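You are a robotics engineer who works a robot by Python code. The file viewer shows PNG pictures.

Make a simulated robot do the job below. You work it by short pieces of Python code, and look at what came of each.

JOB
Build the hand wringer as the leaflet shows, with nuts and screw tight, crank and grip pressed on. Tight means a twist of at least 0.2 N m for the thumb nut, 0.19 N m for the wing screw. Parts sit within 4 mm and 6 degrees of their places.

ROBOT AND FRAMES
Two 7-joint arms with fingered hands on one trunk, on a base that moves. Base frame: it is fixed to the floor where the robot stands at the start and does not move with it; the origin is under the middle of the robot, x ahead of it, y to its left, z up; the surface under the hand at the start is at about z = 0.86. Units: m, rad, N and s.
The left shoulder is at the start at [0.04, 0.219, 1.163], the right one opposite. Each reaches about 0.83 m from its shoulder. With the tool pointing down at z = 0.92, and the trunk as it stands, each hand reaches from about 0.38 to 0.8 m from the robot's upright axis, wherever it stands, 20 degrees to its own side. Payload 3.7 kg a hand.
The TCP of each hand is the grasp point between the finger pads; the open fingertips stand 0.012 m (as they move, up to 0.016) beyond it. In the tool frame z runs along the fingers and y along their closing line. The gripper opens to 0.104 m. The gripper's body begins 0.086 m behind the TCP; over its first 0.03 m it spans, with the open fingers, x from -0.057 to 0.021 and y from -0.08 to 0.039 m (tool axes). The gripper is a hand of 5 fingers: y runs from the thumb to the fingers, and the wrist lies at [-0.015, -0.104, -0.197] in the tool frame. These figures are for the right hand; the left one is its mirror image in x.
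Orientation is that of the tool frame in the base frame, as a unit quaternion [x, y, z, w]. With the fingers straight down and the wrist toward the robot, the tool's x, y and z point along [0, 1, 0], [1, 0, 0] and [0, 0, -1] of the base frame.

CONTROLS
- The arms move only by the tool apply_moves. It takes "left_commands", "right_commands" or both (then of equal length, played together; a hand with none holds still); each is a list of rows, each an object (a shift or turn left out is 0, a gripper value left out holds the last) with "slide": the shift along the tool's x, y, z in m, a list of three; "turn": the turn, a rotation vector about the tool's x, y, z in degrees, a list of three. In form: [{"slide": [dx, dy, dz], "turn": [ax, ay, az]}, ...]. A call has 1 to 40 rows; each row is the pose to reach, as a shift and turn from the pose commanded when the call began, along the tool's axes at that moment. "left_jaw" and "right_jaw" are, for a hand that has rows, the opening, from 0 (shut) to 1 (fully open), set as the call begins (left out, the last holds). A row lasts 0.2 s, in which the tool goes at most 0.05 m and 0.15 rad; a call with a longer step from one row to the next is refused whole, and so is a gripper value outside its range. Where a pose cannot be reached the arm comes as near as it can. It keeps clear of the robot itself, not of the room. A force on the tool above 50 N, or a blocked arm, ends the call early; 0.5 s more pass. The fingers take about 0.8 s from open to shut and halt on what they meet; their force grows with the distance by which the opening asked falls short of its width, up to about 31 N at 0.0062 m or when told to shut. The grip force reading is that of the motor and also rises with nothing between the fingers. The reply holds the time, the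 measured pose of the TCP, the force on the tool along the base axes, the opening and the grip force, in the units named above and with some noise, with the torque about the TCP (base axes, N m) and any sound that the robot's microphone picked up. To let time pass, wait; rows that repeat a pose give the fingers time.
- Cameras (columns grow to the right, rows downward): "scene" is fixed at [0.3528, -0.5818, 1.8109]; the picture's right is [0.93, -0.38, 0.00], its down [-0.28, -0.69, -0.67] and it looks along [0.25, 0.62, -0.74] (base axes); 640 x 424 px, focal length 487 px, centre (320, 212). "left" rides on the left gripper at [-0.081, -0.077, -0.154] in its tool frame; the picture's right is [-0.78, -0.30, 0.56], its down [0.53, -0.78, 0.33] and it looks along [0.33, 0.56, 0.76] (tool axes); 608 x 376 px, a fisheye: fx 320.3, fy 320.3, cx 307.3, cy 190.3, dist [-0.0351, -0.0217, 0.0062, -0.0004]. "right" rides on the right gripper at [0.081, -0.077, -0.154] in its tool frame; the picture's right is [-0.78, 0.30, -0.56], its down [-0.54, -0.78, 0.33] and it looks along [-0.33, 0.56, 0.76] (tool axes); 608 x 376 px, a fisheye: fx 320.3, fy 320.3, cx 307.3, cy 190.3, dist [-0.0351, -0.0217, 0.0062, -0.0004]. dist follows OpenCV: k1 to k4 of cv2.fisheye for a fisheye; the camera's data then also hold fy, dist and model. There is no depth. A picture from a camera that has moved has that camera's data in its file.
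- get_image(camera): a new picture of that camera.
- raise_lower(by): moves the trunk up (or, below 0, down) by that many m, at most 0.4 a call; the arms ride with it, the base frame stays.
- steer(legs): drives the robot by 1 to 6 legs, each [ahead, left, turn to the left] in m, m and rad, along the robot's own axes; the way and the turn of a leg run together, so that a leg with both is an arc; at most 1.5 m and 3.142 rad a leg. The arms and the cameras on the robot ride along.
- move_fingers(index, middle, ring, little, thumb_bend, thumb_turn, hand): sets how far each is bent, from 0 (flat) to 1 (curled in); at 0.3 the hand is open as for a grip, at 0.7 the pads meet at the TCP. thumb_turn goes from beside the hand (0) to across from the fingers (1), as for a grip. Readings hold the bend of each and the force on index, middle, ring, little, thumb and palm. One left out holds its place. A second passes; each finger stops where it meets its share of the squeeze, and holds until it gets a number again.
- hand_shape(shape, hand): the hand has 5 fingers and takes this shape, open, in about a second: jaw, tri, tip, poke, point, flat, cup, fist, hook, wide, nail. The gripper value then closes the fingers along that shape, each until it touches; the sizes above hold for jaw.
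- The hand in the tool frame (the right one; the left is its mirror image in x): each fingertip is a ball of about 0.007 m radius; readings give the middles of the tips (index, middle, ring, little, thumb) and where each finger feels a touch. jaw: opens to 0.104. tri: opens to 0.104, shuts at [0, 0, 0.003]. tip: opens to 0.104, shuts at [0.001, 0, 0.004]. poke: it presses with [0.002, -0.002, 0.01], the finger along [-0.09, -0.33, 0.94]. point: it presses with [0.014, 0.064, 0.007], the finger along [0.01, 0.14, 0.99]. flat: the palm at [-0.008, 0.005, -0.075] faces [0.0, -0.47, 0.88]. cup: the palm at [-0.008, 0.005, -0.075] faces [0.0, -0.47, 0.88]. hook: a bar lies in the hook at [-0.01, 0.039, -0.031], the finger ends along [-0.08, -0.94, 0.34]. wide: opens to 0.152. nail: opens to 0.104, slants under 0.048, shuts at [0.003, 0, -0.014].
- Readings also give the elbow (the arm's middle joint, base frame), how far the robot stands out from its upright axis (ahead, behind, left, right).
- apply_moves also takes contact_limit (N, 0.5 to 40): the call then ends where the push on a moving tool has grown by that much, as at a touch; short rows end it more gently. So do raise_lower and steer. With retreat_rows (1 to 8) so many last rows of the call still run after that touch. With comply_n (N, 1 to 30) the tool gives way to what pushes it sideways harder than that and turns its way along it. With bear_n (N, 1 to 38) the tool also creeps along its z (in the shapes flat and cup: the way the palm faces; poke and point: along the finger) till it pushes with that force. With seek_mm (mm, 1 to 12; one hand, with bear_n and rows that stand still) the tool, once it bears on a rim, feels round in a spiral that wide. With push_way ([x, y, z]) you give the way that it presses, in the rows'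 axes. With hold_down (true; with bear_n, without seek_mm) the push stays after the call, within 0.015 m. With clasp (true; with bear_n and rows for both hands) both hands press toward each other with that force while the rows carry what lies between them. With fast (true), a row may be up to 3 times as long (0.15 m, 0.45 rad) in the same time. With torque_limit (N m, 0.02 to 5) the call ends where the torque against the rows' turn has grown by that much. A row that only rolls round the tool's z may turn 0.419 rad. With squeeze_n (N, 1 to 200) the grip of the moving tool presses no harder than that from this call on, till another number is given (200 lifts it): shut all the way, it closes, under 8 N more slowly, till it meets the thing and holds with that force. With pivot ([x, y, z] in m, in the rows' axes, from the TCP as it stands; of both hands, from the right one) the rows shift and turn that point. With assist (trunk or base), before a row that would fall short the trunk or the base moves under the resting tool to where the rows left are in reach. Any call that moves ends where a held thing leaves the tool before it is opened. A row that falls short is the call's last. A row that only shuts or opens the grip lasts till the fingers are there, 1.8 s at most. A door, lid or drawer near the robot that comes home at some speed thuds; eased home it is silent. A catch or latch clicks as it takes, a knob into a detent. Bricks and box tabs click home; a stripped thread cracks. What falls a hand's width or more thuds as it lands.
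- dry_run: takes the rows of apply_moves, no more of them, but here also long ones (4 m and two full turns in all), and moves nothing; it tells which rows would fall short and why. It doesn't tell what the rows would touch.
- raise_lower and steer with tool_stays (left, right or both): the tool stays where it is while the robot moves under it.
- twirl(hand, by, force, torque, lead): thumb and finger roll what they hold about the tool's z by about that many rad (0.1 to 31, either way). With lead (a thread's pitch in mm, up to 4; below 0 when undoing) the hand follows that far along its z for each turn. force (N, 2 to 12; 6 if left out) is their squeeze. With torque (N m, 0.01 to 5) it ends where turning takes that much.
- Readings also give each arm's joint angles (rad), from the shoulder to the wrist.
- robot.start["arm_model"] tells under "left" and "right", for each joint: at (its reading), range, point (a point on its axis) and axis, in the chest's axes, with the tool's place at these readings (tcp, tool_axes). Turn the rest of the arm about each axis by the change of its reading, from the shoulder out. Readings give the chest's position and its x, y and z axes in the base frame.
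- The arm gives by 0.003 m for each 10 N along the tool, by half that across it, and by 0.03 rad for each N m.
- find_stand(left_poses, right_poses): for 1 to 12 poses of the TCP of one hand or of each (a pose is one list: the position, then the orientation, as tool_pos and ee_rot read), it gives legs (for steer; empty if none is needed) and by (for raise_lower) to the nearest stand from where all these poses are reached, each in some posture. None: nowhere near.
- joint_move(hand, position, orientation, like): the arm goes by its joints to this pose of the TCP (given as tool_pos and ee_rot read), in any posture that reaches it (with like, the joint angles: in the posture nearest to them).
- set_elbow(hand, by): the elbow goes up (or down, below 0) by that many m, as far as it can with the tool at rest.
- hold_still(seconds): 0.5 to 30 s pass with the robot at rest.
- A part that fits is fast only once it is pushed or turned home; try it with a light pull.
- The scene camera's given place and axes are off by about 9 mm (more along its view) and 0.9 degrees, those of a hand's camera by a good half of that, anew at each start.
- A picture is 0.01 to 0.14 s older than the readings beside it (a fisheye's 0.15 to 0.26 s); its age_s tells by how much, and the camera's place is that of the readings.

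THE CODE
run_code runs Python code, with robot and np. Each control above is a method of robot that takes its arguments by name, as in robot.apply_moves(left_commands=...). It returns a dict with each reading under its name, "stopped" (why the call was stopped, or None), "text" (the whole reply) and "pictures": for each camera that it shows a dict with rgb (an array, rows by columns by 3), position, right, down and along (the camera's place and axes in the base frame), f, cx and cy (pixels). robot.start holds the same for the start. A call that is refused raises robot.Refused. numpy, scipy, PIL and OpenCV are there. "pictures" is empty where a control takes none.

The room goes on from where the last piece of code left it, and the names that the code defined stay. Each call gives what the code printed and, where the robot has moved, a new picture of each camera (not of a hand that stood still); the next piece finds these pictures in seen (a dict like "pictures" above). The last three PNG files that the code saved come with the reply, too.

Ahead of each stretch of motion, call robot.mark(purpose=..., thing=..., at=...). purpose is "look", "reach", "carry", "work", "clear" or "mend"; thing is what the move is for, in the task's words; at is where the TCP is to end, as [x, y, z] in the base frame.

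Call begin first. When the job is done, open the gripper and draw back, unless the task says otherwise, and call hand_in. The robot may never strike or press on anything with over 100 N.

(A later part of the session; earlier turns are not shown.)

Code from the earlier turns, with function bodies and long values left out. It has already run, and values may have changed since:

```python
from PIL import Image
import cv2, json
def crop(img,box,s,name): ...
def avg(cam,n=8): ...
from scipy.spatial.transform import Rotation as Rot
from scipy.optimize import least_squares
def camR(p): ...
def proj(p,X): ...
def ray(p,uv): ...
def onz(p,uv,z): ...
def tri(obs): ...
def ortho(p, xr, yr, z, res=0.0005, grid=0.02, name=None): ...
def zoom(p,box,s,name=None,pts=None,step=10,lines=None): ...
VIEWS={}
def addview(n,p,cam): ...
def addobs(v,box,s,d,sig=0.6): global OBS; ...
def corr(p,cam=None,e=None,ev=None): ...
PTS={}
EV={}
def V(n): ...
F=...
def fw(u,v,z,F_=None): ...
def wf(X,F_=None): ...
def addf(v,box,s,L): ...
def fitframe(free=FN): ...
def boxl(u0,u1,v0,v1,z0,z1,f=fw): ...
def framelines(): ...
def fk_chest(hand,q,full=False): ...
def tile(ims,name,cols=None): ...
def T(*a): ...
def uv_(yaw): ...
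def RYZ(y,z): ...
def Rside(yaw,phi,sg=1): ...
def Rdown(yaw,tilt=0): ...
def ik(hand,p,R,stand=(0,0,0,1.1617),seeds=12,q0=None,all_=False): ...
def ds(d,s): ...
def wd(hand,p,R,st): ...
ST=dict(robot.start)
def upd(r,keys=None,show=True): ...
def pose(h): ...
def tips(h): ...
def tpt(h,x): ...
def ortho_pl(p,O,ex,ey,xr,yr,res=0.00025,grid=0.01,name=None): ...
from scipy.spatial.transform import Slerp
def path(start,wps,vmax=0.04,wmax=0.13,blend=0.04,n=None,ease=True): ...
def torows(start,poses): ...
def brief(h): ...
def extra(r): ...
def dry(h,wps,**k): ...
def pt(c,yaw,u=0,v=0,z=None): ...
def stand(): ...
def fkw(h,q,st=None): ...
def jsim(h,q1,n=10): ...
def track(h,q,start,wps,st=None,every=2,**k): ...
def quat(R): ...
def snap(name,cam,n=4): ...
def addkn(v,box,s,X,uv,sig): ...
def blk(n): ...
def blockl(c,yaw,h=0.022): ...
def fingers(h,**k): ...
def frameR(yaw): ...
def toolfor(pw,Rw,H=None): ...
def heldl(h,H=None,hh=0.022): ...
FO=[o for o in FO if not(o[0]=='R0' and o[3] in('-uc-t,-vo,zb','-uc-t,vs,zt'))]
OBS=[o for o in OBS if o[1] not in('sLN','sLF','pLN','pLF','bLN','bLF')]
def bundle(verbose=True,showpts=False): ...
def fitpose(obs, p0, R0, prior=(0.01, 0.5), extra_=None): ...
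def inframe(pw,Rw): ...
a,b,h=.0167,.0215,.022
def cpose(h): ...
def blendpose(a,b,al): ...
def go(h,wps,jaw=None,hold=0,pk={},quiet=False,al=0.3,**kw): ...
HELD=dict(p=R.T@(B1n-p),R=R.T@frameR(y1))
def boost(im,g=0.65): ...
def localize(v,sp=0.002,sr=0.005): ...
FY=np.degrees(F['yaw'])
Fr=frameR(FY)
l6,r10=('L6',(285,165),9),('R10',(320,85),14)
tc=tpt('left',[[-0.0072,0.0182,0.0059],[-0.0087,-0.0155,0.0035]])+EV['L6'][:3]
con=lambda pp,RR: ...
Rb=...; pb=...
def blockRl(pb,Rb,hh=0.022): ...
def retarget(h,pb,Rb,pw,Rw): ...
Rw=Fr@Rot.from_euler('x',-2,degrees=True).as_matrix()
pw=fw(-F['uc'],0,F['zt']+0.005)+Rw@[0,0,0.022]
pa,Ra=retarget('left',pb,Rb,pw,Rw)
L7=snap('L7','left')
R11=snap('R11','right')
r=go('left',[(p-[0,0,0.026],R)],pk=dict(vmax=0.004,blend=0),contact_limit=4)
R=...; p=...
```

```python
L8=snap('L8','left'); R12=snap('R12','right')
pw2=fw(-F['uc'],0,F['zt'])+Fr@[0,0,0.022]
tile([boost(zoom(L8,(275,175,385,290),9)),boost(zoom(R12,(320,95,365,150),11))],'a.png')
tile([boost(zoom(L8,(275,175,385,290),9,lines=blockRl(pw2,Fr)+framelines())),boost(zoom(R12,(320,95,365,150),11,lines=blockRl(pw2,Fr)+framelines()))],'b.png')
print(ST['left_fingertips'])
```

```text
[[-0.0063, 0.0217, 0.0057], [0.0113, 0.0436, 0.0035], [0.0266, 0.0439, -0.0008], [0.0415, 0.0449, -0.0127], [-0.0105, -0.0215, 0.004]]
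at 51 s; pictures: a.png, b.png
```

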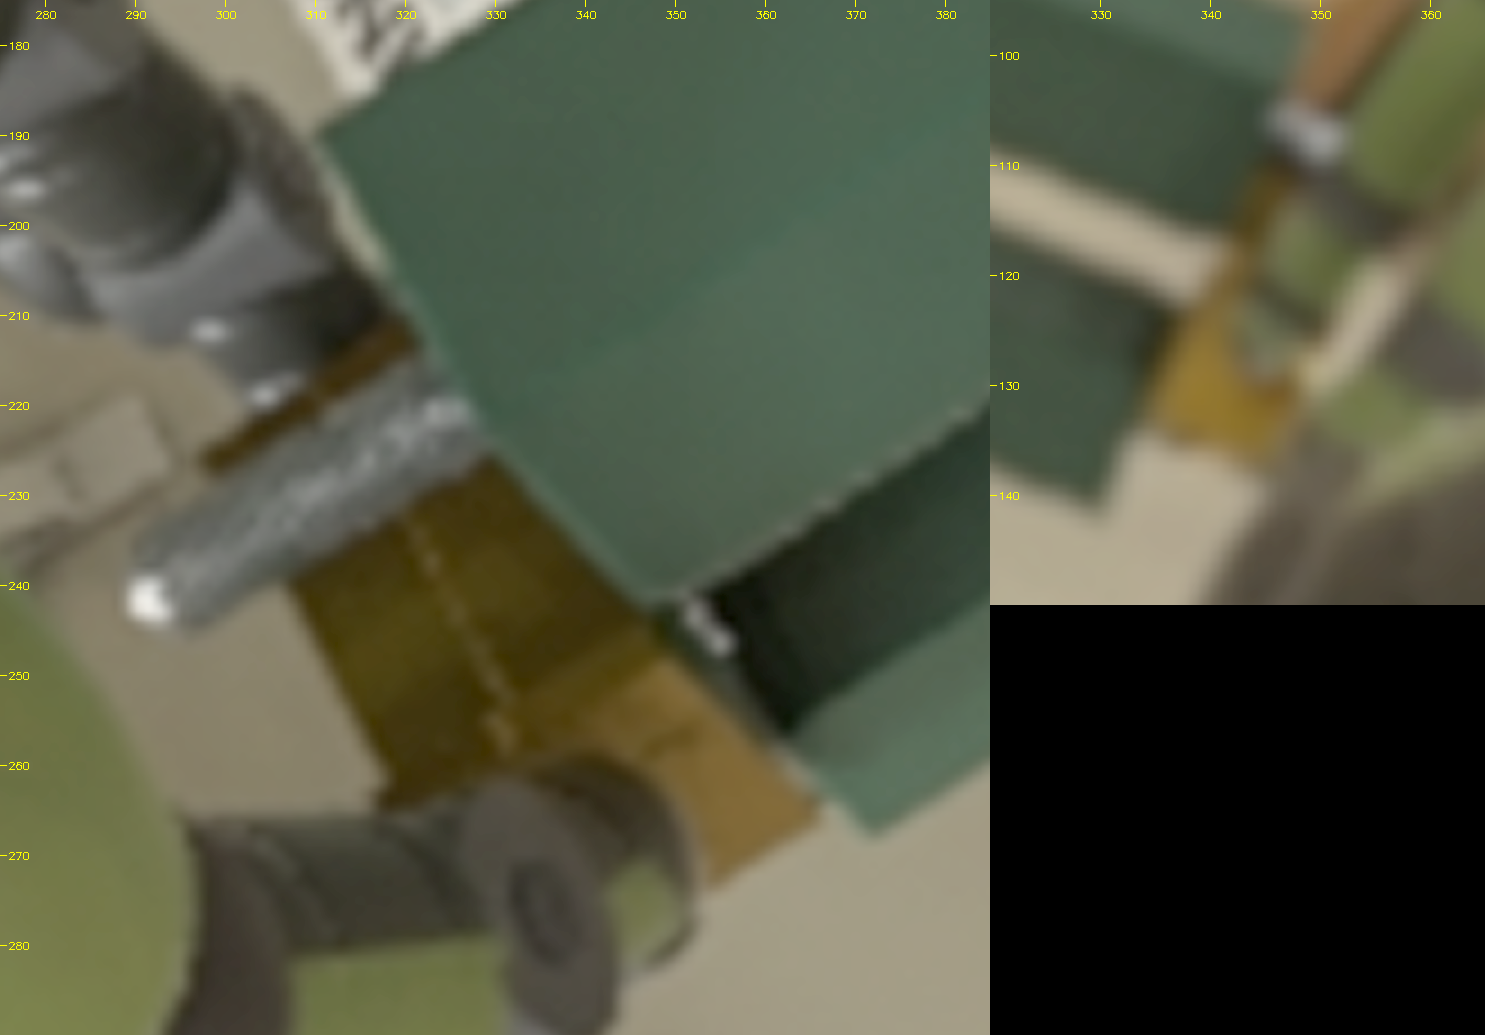

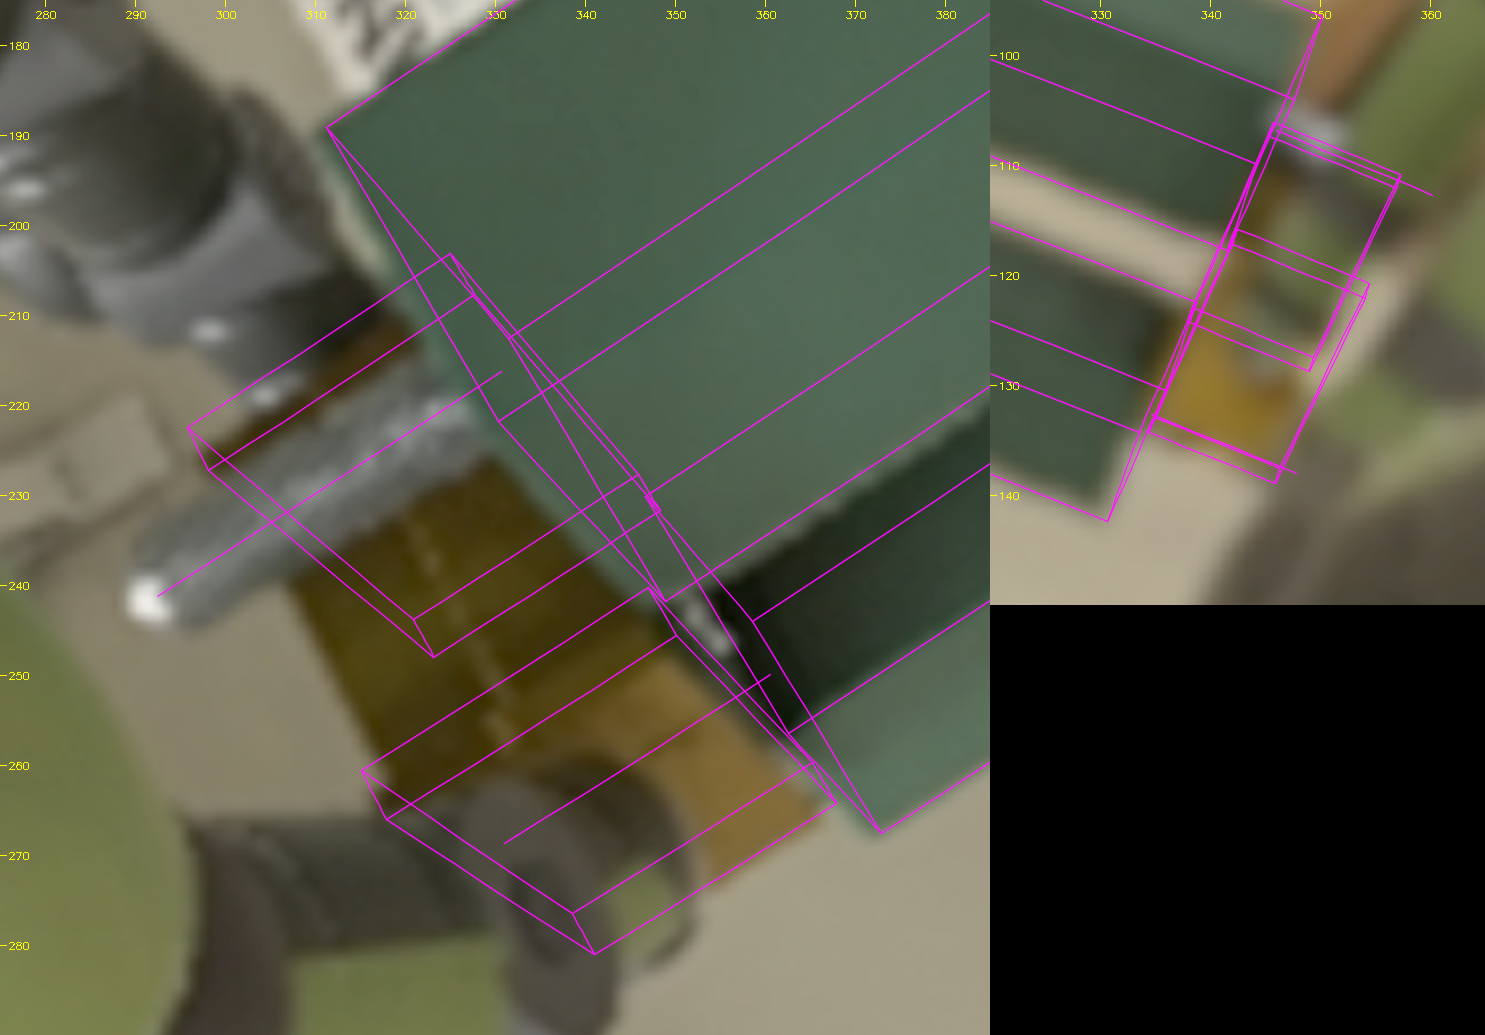

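```python
p,R=cpose('left')
Rn=Rot.from_euler('z',1.0,degrees=True).as_matrix()@R
d=Fr@np.array([0.0011,-0.0002,0])
r=go('left',[(p+d+[0,0,0.0015],Rn),(p+d-[0,0,0.021],Rn)],pk=dict(vmax=0.003,blend=0,ease=False),contact_limit=4.5)
L8=snap('L8','left',2); Image.fromarray(boost(zoom(L8,(255,165,385,300),7))).save('a.png')
```

```text
>> left_touch: [[-0.0071, 0.0177, 0.0061], -, -, -, [-0.0086, -0.0156, 0.0046]] | left joints allow a turn about the tool's z of: [2.967, -2.269]
left t 52.9 p [0.5648, 0.0228, 1.0949] F [0.9, -0.2, -1.6] M [-0.07, 0.02, -0.02] w 0.0282 ff [8.4, 0.1, 0.0, 0.1, 7.2, 0.1] q [1.201, 0.415, -1.164, 2.051, 0.164, -1.339, -0.442]
  err mm [-0.3 -0.3 -0.4] deg [-0.13  0.27 -0.3 ]
at 53 s; pictures: scene, left, a.png
```

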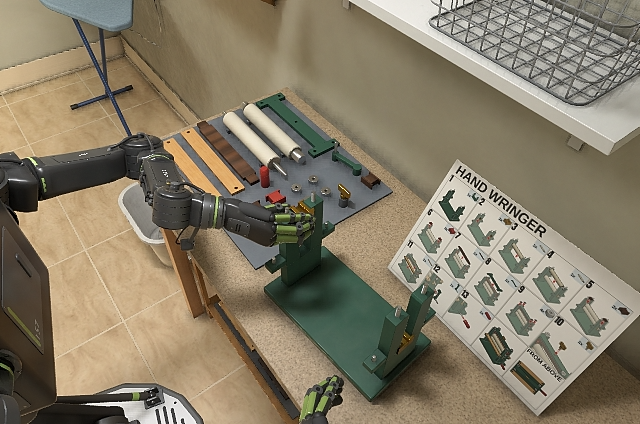

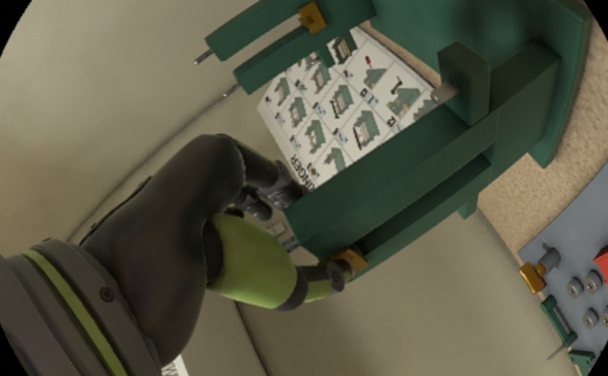

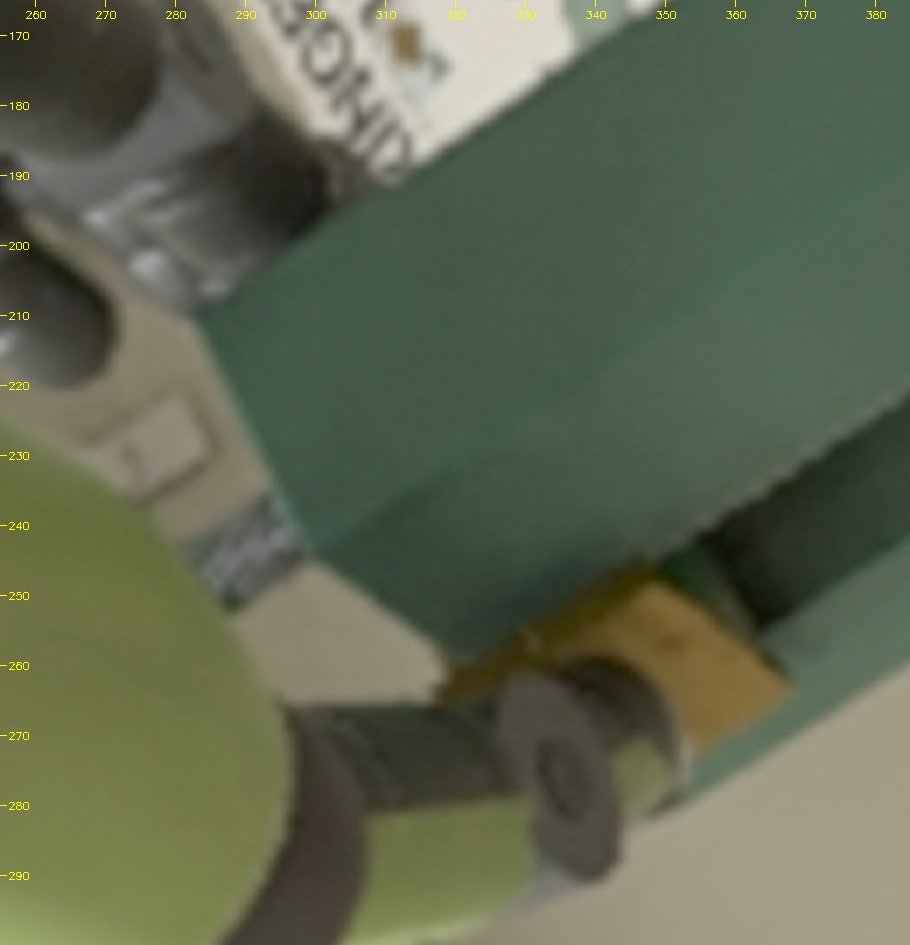

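```python
p,R=cpose('left'); ci,ct=np.array([-0.0071,0.0177,0.0061]),np.array([-0.0086,-0.0156,0.0046]); CC=(ci+ct)/2; c0=p+R@CC
ax=R@(ci-ct); ax/=np.linalg.norm(ax)
ph=np.degrees(np.arcsin(-R[2,2])); print('pitch',ph,ax@Fr)
Rn=Rot.from_rotvec(-ax*np.radians(23-ph)).as_matrix()@R
drop=(F['zt']-0.021)-0.957
go('left',[(c0-[0,0,0.05]-Rn@CC,Rn),(c0-[0,0,drop+0.003]-Rn@CC,Rn)],pk=dict(vmax=0.005,blend=0),contact_limit=4.5)
L9=snap('L9','left',3); R13=snap('R13','right',3)
pw2=fw(-F['uc'],0,0.958+0.022)
tile([boost(zoom(L9,(220,120,420,330),4,lines=blockRl(pw2,Fr))),boost(zoom(R13,(235,55,315,135),8,lines=blockRl(pw2,Fr)))],'a.png')
```

```text
pitch 11.601233062388868 [ 0.9938  0.044  -0.1024]
STOPPED: stopped in row 26 (left hand): the force on the tool changed by as much as was asked; the commanded pose now lies on the row's line, as far along as the tool got
  >> left_touch: [[-0.0048, 0.0179, 0.0064], -, -, -, [-0.0085, -0.0147, 0.0042]] | left joints allow a turn about the tool's z of: [3.665, -1.92] | stopped in row 26 (left hand): the force on the tool changed by as much as was asked; the commanded pose now lies on the row's line, as far along as the tool got
left t 58.7 p [0.5657, 0.0231, 0.9812] F [-0.5, -0.8, 0.8] M [-0.01, -0.04, -0.03] w 0.0282 ff [8.2, 0.0, 0.0, 0.0, 7.6, 0.0] q [1.012, 0.422, -1.196, 1.957, 0.126, -1.225, -0.351]
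  err mm [-1.  -0.5  5.3] deg [0.15 0.16 0.01]
at 59 s; pictures: scene, left, a.png
```

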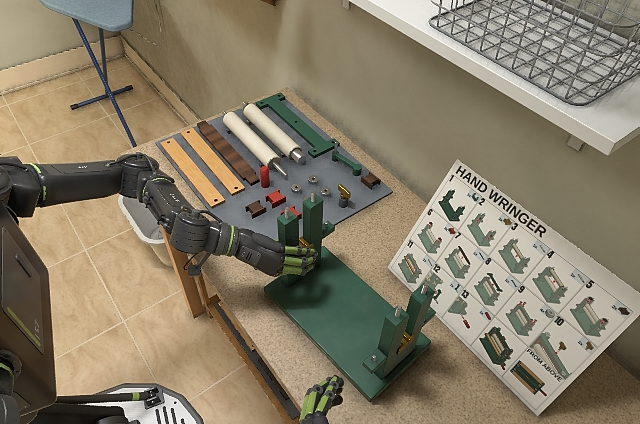

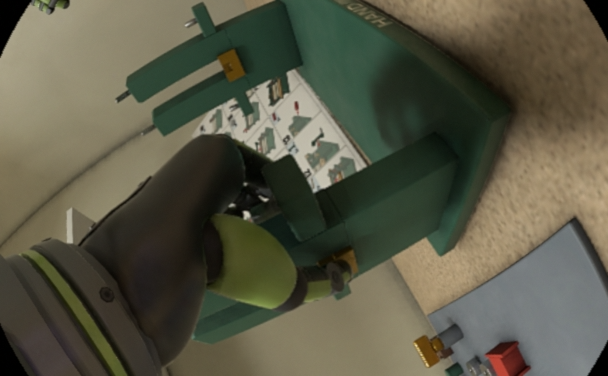

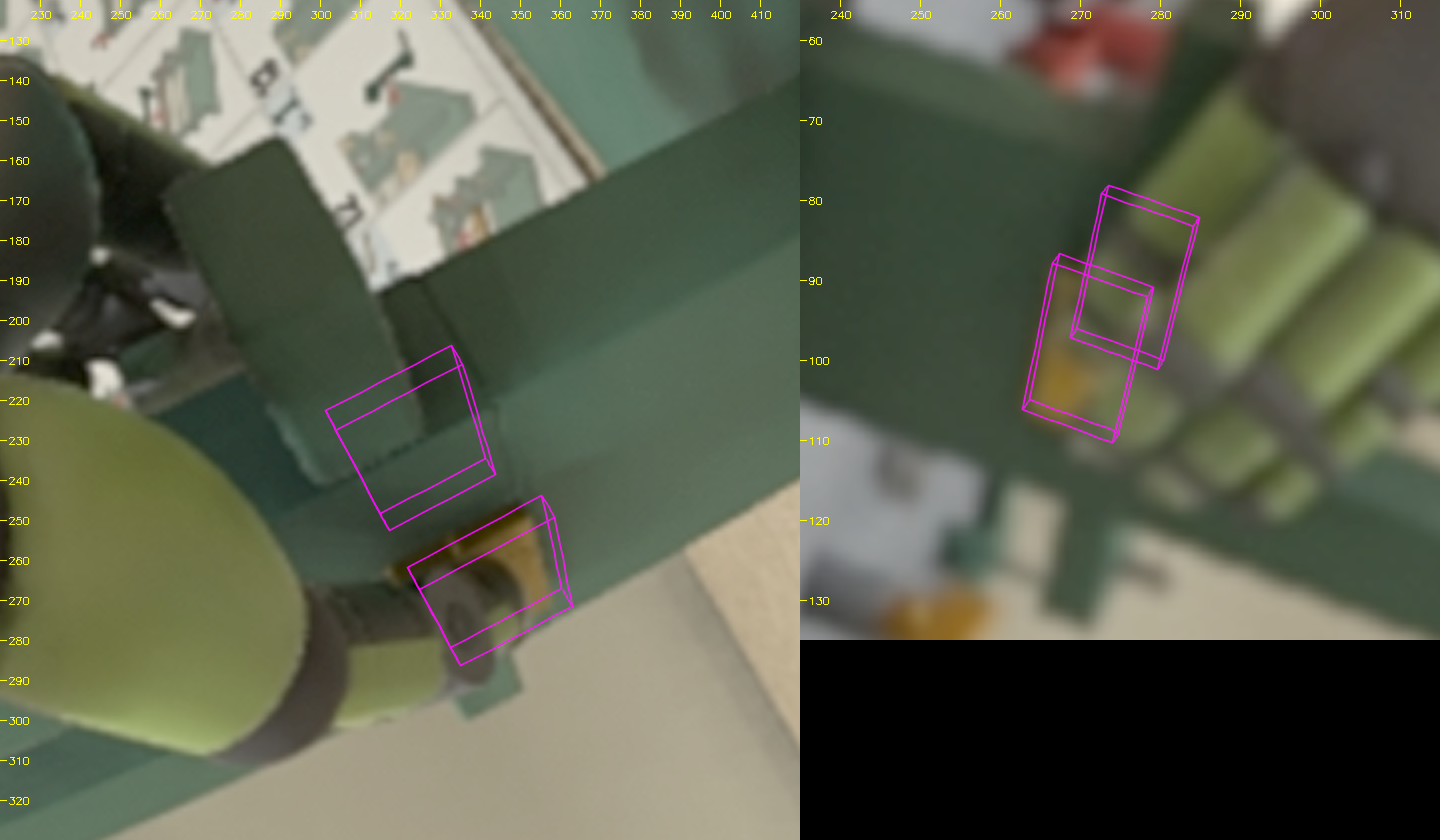

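```python
print('right wall',onz(V('R0'),(308,350),0),onz(V('R0'),(306,368),0),'corner',onz(V('R0'),(470,155),0.86))
zoom(V('S9'),(190,85,330,200),9,'a.png')
zoom(V('L0'),(200,80,400,280),6,'b.png')
zoom(V('R0'),(0,0,160,100),8,'c.png')
```

```text
right wall [ 0.5238 -0.7784  0.    ] [ 0.4323 -0.8005  0.    ] corner [ 1.2789 -0.7053  0.86  ]
at 59 s; pictures: a.png, b.png, c.png
```

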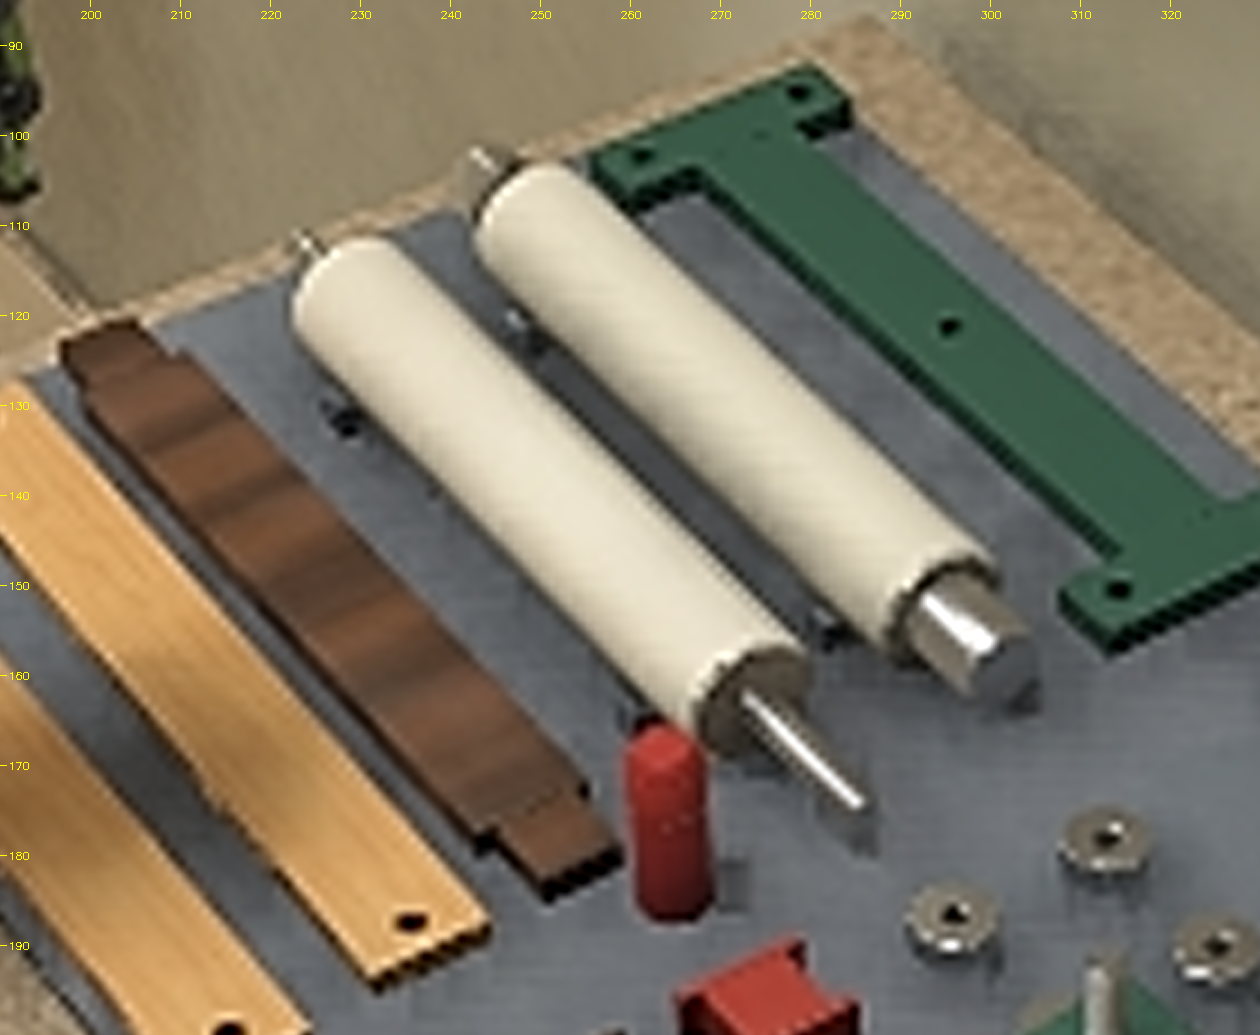

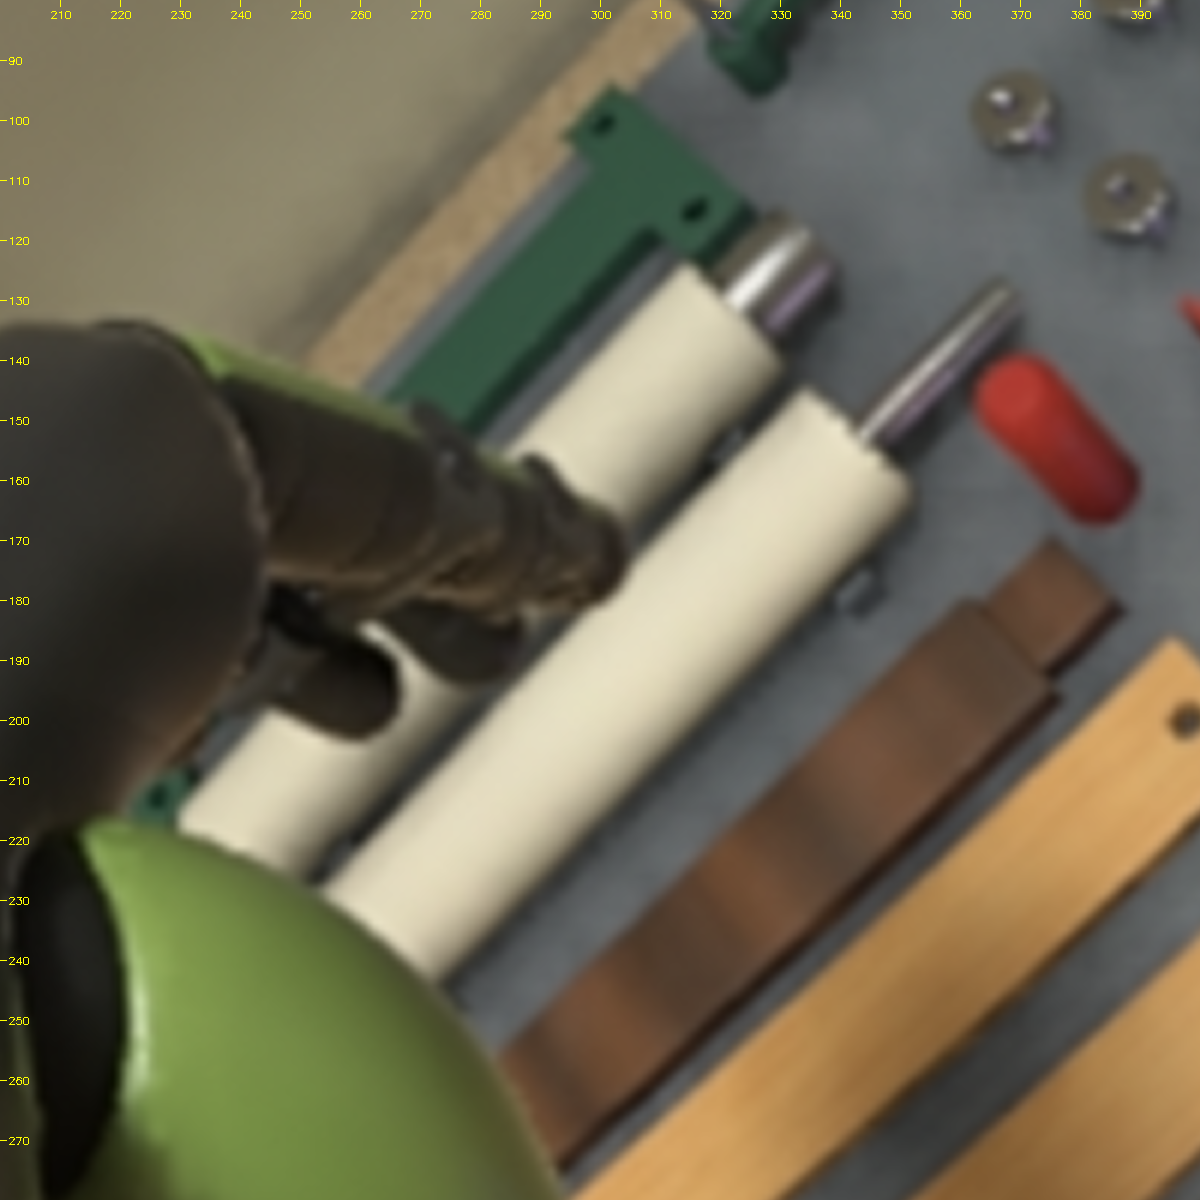

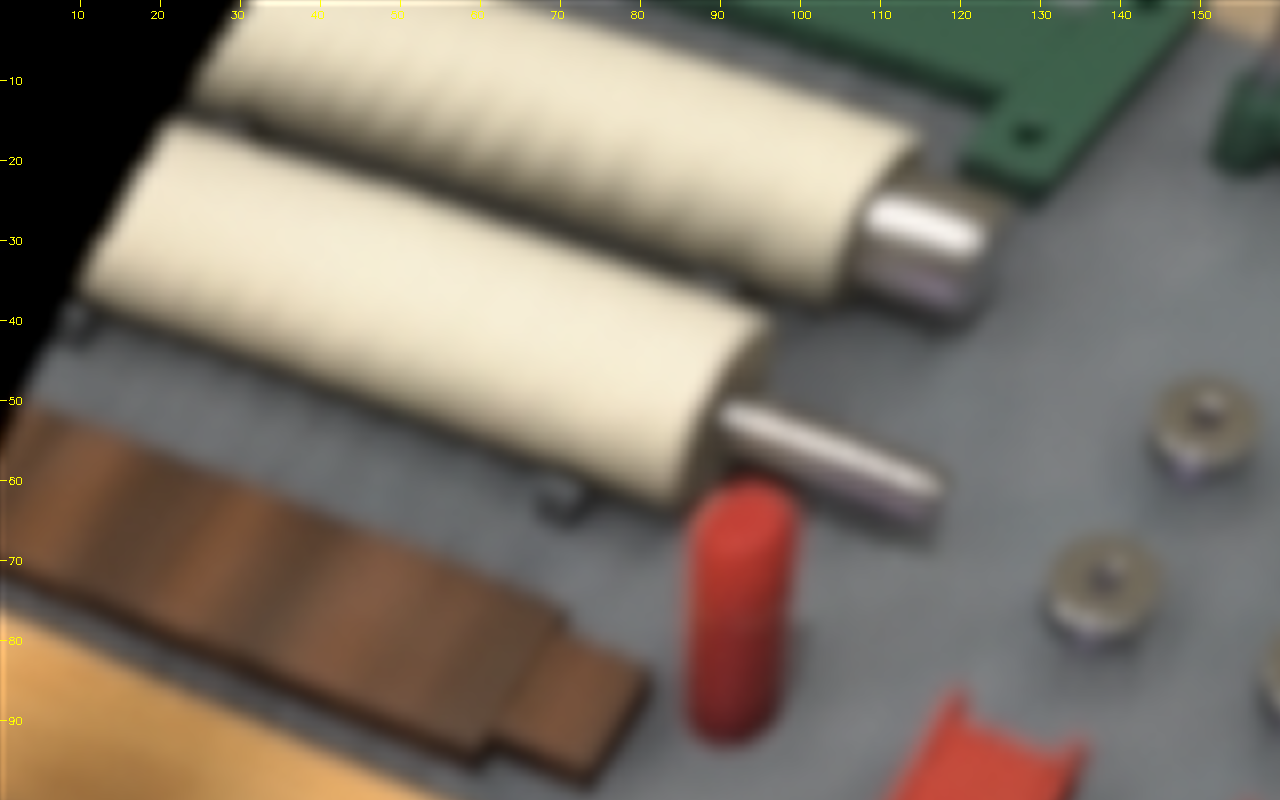

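```python
from scipy.ndimage import map_coordinates, gaussian_filter
def edgesearch(p,P3,T3,rng,thr=4):
    uv=proj(p,P3); t=proj(p,P3+T3*1e-4)-uv; t/=np.linalg.norm(t,axis=1)[:,None]+1e-12
    n=np.stack([-t[:,1],t[:,0]],1); ss=np.arange(-rng-1,rng+1.01,0.25)
    img=p['rgb'].astype(float); prof=0
    for o in(-1,0,1):
        q=uv[:,None,:]+n[:,None,:]*ss[None,:,None]+t[:,None,:]*o*0.8
        prof=prof+np.stack([map_coordinates(img[...,c],[q[...,1],q[...,0]],order=1,mode='nearest') for c in range(3)],-1)/3
    g=np.linalg.norm(prof[:,8:]-prof[:,:-8],axis=-1)/2; sc=ss[4:-4]
    g=gaussian_filter(g,(0,1.5)); k=g.argmax(1); ok=(k>0)&(k<len(sc)-1)&(g.max(1)>thr)
    ok&=(uv[:,0]>2)&(uv[:,1]>2)&(uv[:,0]<img.shape[1]-3)&(uv[:,1]<img.shape[0]-3)
    k=np.clip(k,1,len(sc)-2); i=np.arange(len(k)); a_,b_,c_=g[i,k-1],g[i,k],g[i,k+1]
    d=sc[k]+0.25*0.5*(a_-c_)/np.minimum(a_-2*b_+c_,-1e-6)
    return uv+n*d[:,None],n,ok
def edgefit(model,x0,views,prior,rngs=(3,2,1.5),masks={},show=None,extra_=None,sig=0.4):
    x=np.array(x0,float); x0=x.copy(); vv={v:V(v) for v in views}
    for rng in rngs:
        M={}
        for v in views:
            P3,T3=model(x,vv[v],v); q,n,ok=edgesearch(vv[v],P3,T3,rng)
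            if v in masks: ok&=masks[v](q)
            M[v]=(q,n,ok)
        def res(y):
            r=[(((proj(vv[v],model(y,vv[v],v)[0])-M[v][0])*M[v][1]).sum(1))[M[v][2]]/sig for v in views]
            r.append((y-x0)/np.array(prior))
            if extra_: r.append(np.atleast_1d(extra_(y)))
            return np.concatenate(r)
        s=least_squares(res,x,loss='cauchy',f_scale=1.5,x_scale=np.array(prior)); x=s.x
    print('n',{v:int(M[v][2].sum()) for v in views},'med res px',np.round(sig*np.median(np.abs(s.fun[:-len(x)])),2))
    if show:
        ims=[]
        for v in views:
            q,n,ok=M[v]; u=proj(vv[v],model(x,vv[v],v)[0]); lo=np.maximum(u.min(0)-12,0).astype(int); hi=np.minimum(u.max(0)+12,vv[v]['rgb'].shape[1::-1]).astype(int)
            sc=min(900/len(views)*1.6/(hi[0]-lo[0]),900/(hi[1]-lo[1]),10); im=boost(zoom(vv[v],(*lo,*hi),sc,step=0),0.8)
            for a_,b_,o in zip(u,q,ok):
                cv2.circle(im,tuple(np.round((a_-lo)*sc).astype(int)),1,(255,0,255),-1)
                if o: cv2.circle(im,tuple(np.round((b_-lo)*sc).astype(int)),1,(0,255,255),-1)
            ims.append(im)
        tile(ims,show)
    return x
def seg(a_,b_,n=8,m=0.1):
    a_,b_=np.array(a_),np.array(b_); t=np.linspace(m,1-m,n)[:,None]; d=(b_-a_)/np.linalg.norm(b_-a_)
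    return a_+(b_-a_)*t,np.tile(d,(n,1))
def cylsil(p,A,B,r,n=10,m=0.08,sides=(1,-1)):
    d=(B-A)/np.linalg.norm(B-A); w=p['position']-A; w=w-d*(w@d); D=np.linalg.norm(w); w/=D; e=np.cross(d,w); c=r/D
    return [seg(A+r*(c*w+s*np.sqrt(1-c*c)*e),B+r*(c*w+s*np.sqrt(1-c*c)*e),n,m) for s in sides]
def arc(p,C,d,r,n=8,a0=-70,a1=70):
    w=p['position']-C; w=w-d*(w@d); w/=np.linalg.norm(w); e=np.cross(d,w); t=np.radians(np.linspace(a0,a1,n))[:,None]
    return C+r*(np.cos(t)*w+np.sin(t)*e),-np.sin(t)*w+np.cos(t)*e
def cat(L): return np.vstack([l[0] for l in L]),np.vstack([l[1] for l in L])
s9,l0,r0=('S9',(190,85),9),('L0',(200,80),6),('R0',(0,0),8)
e1=T((*s9,(755,700)),(*l0,(858,440)),(*r0,(722,420))); t1=T((*s9,(866,818)),(*l0,(1012,297)),(*r0,(937,503)))
e2=T((*s9,(942,608)),(*l0,(735,315)),(*r0,(872,222))); t2=T((*s9,(1003,675)),(*l0,(810,240)),(*r0,(985,265)))
print(e1,t1,e2,t2)
def rollmodel(x,p,v):
    u,_=uv_(np.degrees(x[3])); E=x[:3]; Lf=E-u*x[5]
    L=cylsil(p,Lf,E,x[4],24,0.03)+[arc(p,E,u,x[4],12)]
    if v[0]=='S': L.append(arc(p,Lf,u,x[4],12))
    return cat(L)
X1=edgefit(rollmodel,[*e1[0],np.radians(13.7),0.022,0.24],['S9','L0','R0'],[.005]*3+[.03,.003,.02],rngs=(4,2.5,1.5),show='a.png'); print(X1,np.degrees(X1[3]))
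X2=edgefit(rollmodel,[*e2[0],np.radians(13.7),0.022,0.24],['S9','L0','R0'],[.005]*3+[.03,.003,.02],rngs=(4,2.5,1.5),show='b.png'); print(X2,np.degrees(X2[3]))
```

```text
(array([0.6421, 0.3842, 0.8891]), np.float64(0.7)) (array([0.6561, 0.3261, 0.8867]), np.float64(0.1)) (array([0.7088, 0.4008, 0.8905]), np.float64(0.3)) (array([0.7171, 0.3688, 0.8885]), np.float64(0.5))
n {'S9': 70, 'L0': 53, 'R0': 54} med res px 0.26
[0.6414 0.3822 0.8925 0.2432 0.0215 0.2401] 13.93578787676932
n {'S9': 72, 'L0': 46, 'R0': 39} med res px 0.2
[0.7082 0.3984 0.8933 0.2418 0.0212 0.2392] 13.852242501400656
at 59 s; pictures: a.png, b.png
```

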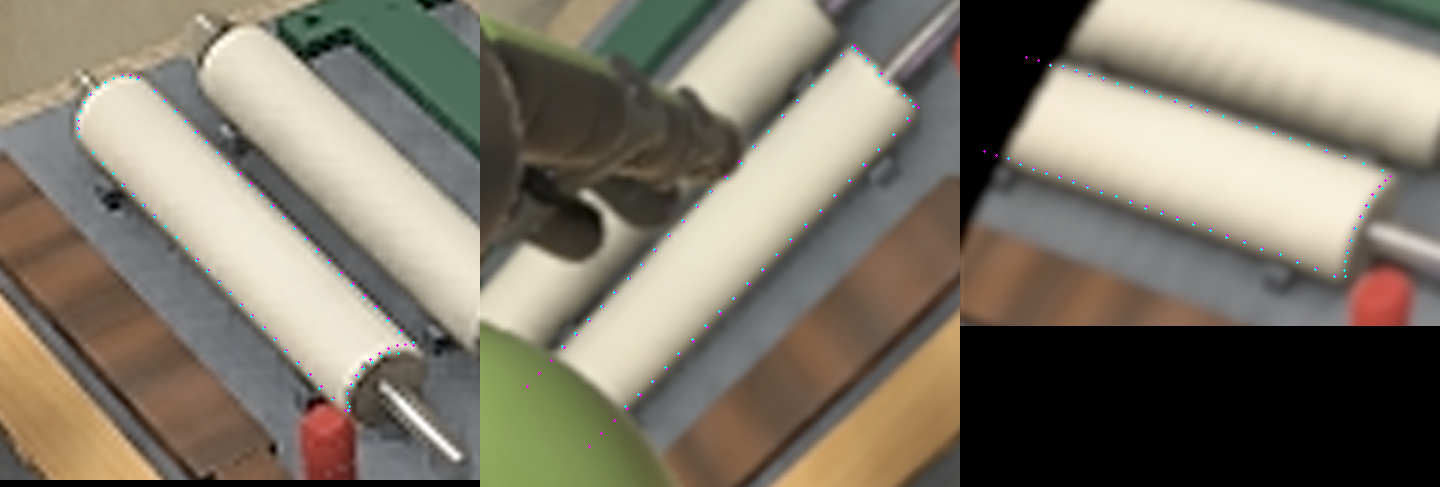

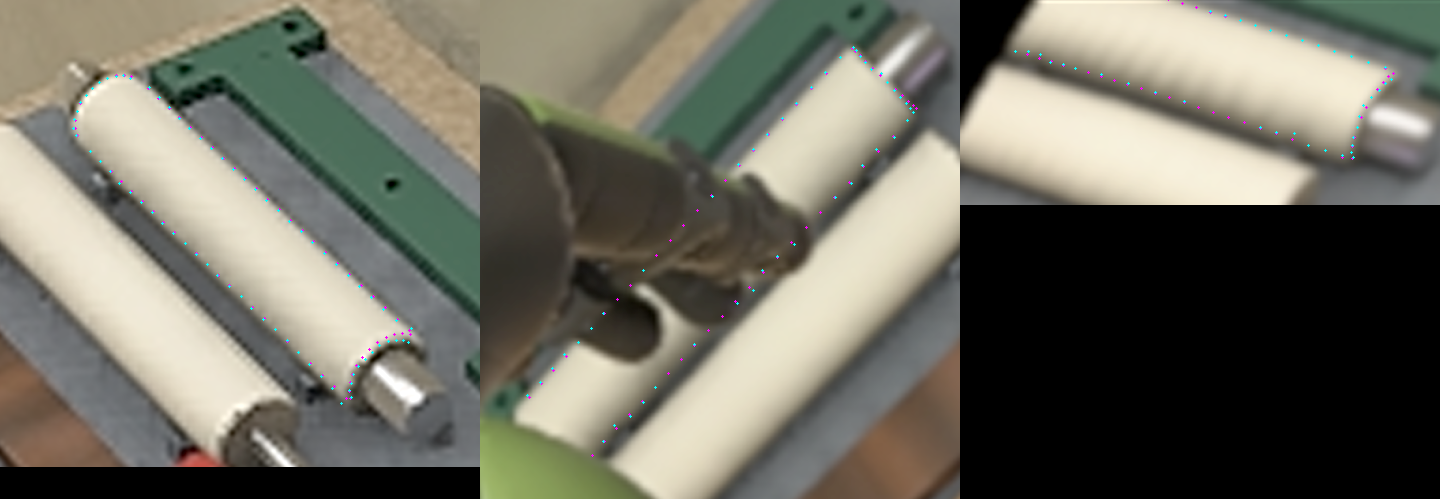

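```python
RC1=X1[:3]-uv_(13.9)[0]*0.120; RC1[2]=0.8905; RC2=X2[:3]-uv_(13.9)[0]*0.120; RC2[2]=0.8905
print(RC1,RC2)
p,R=cpose('left')
Rr=Rdown(13.9,8); hov=pt(RC1,13.9,0.004,-0.01,0.985)
back=p-0.07*Fr[:,1]+[0,0,0.035]
Rm=Slerp([0,1],Rot.from_matrix([R,Rr]))(0.5).as_matrix()
wps=[(p-0.03*Fr[:,1]+[0,0,0.012],R),(back,R),(np.array([0.50,0.24,1.06]),Rm),(hov,Rr)]
r=dry('left',wps,blend=0.025)
if 'every row' in r['text']:
    robot.mark(purpose='clear',thing='brass bearing',at=[float(x) for x in back])
    go('left',[(p,R)],jaw=0.55,hold=1,quiet=True)
    robot.mark(purpose='reach',thing='lower roller',at=[float(x) for x in RC1])
    go('left',wps,pk=dict(blend=0.025))
    print(ST['left_fingertips'],ST['left_shape'],ST['stands out'])
    L10=snap('L10','left'); S13=snap('S13','scene'); R14=snap('R14','right')
    tile([boost(zoom(S13,(270,225,330,275),12)),boost(zoom(R14,(235,55,315,135),8,lines=blockRl(pw2,Fr)))],'a.png')
```

```text
[0.6125 0.4986 0.8905] [0.6794 0.5149 0.8905]
18 rows
every row is in reach
left fingertips at the last pose, as now bent (base frame): [[0.629, 0.491, 0.98], [0.646, 0.513, 0.985], [0.641, 0.528, 0.989], [0.637, 0.543, 1.002], [0.588, 0.477, 0.976]]
  >> left_mean force: [0.07, -0.07, 0.06] | right_mean force: [0.07, 0.11, -0.02] | left joints allow a turn about the tool's z of: [3.665, -1.92]
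  >> left joints allow a turn about the tool's z of: [1.222, -1.92]
left t 65.4 p [0.6045, 0.491, 0.9859] F [-0.7, 0.0, 0.8] M [0.0, 0.04, -0.02] w 0.0587 ff [0.0, 0.0, 0.0, 0.0, 0.0, 0.0] q [0.829, 0.84, -0.211, 1.349, 0.695, -1.319, 0.188]
  err mm [ 0.7 -1.4  0.9] deg [-0.38 -0.13 -0.17]
[[-0.0067, 0.0358, 0.0044], [0.0108, 0.0369, 0.0039], [0.0265, 0.0366, -0.0003], [0.0427, 0.0377, -0.0119], [-0.0002, -0.0366, 0.0026]] jaw [0.665, 0.344, 0.555, 0.593]
at 65 s; pictures: scene, left, a.png
```

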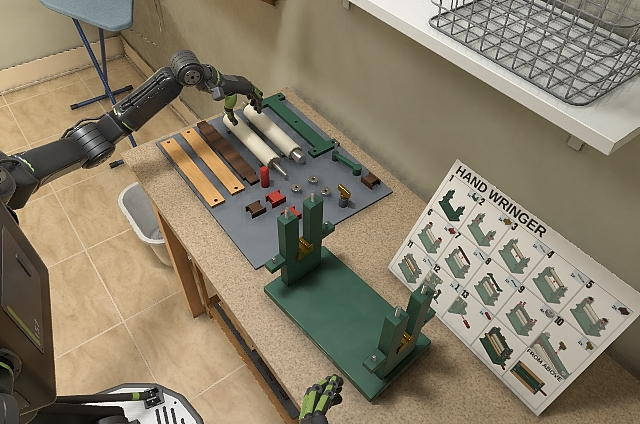

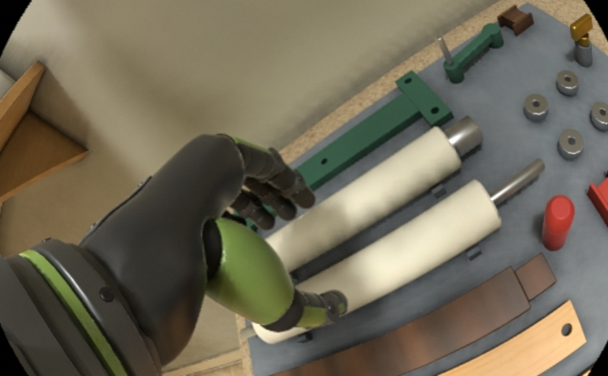

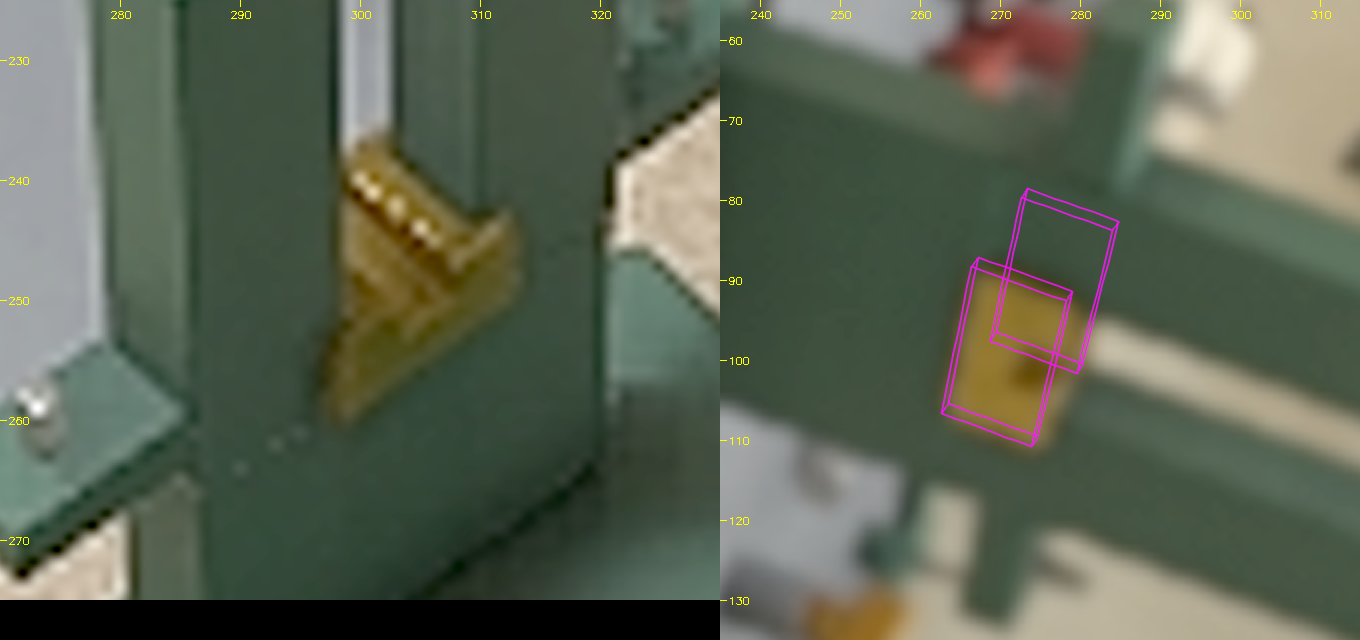

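```python
zoom(L10,(380,0,608,200),6,'a.png',pts=[PTS[k] for k in PTS])
zoom(L10,(220,100,608,376),4,'b.png',pts=[PTS[k] for k in PTS])
```

```text
at 65 s; pictures: a.png, b.png
```

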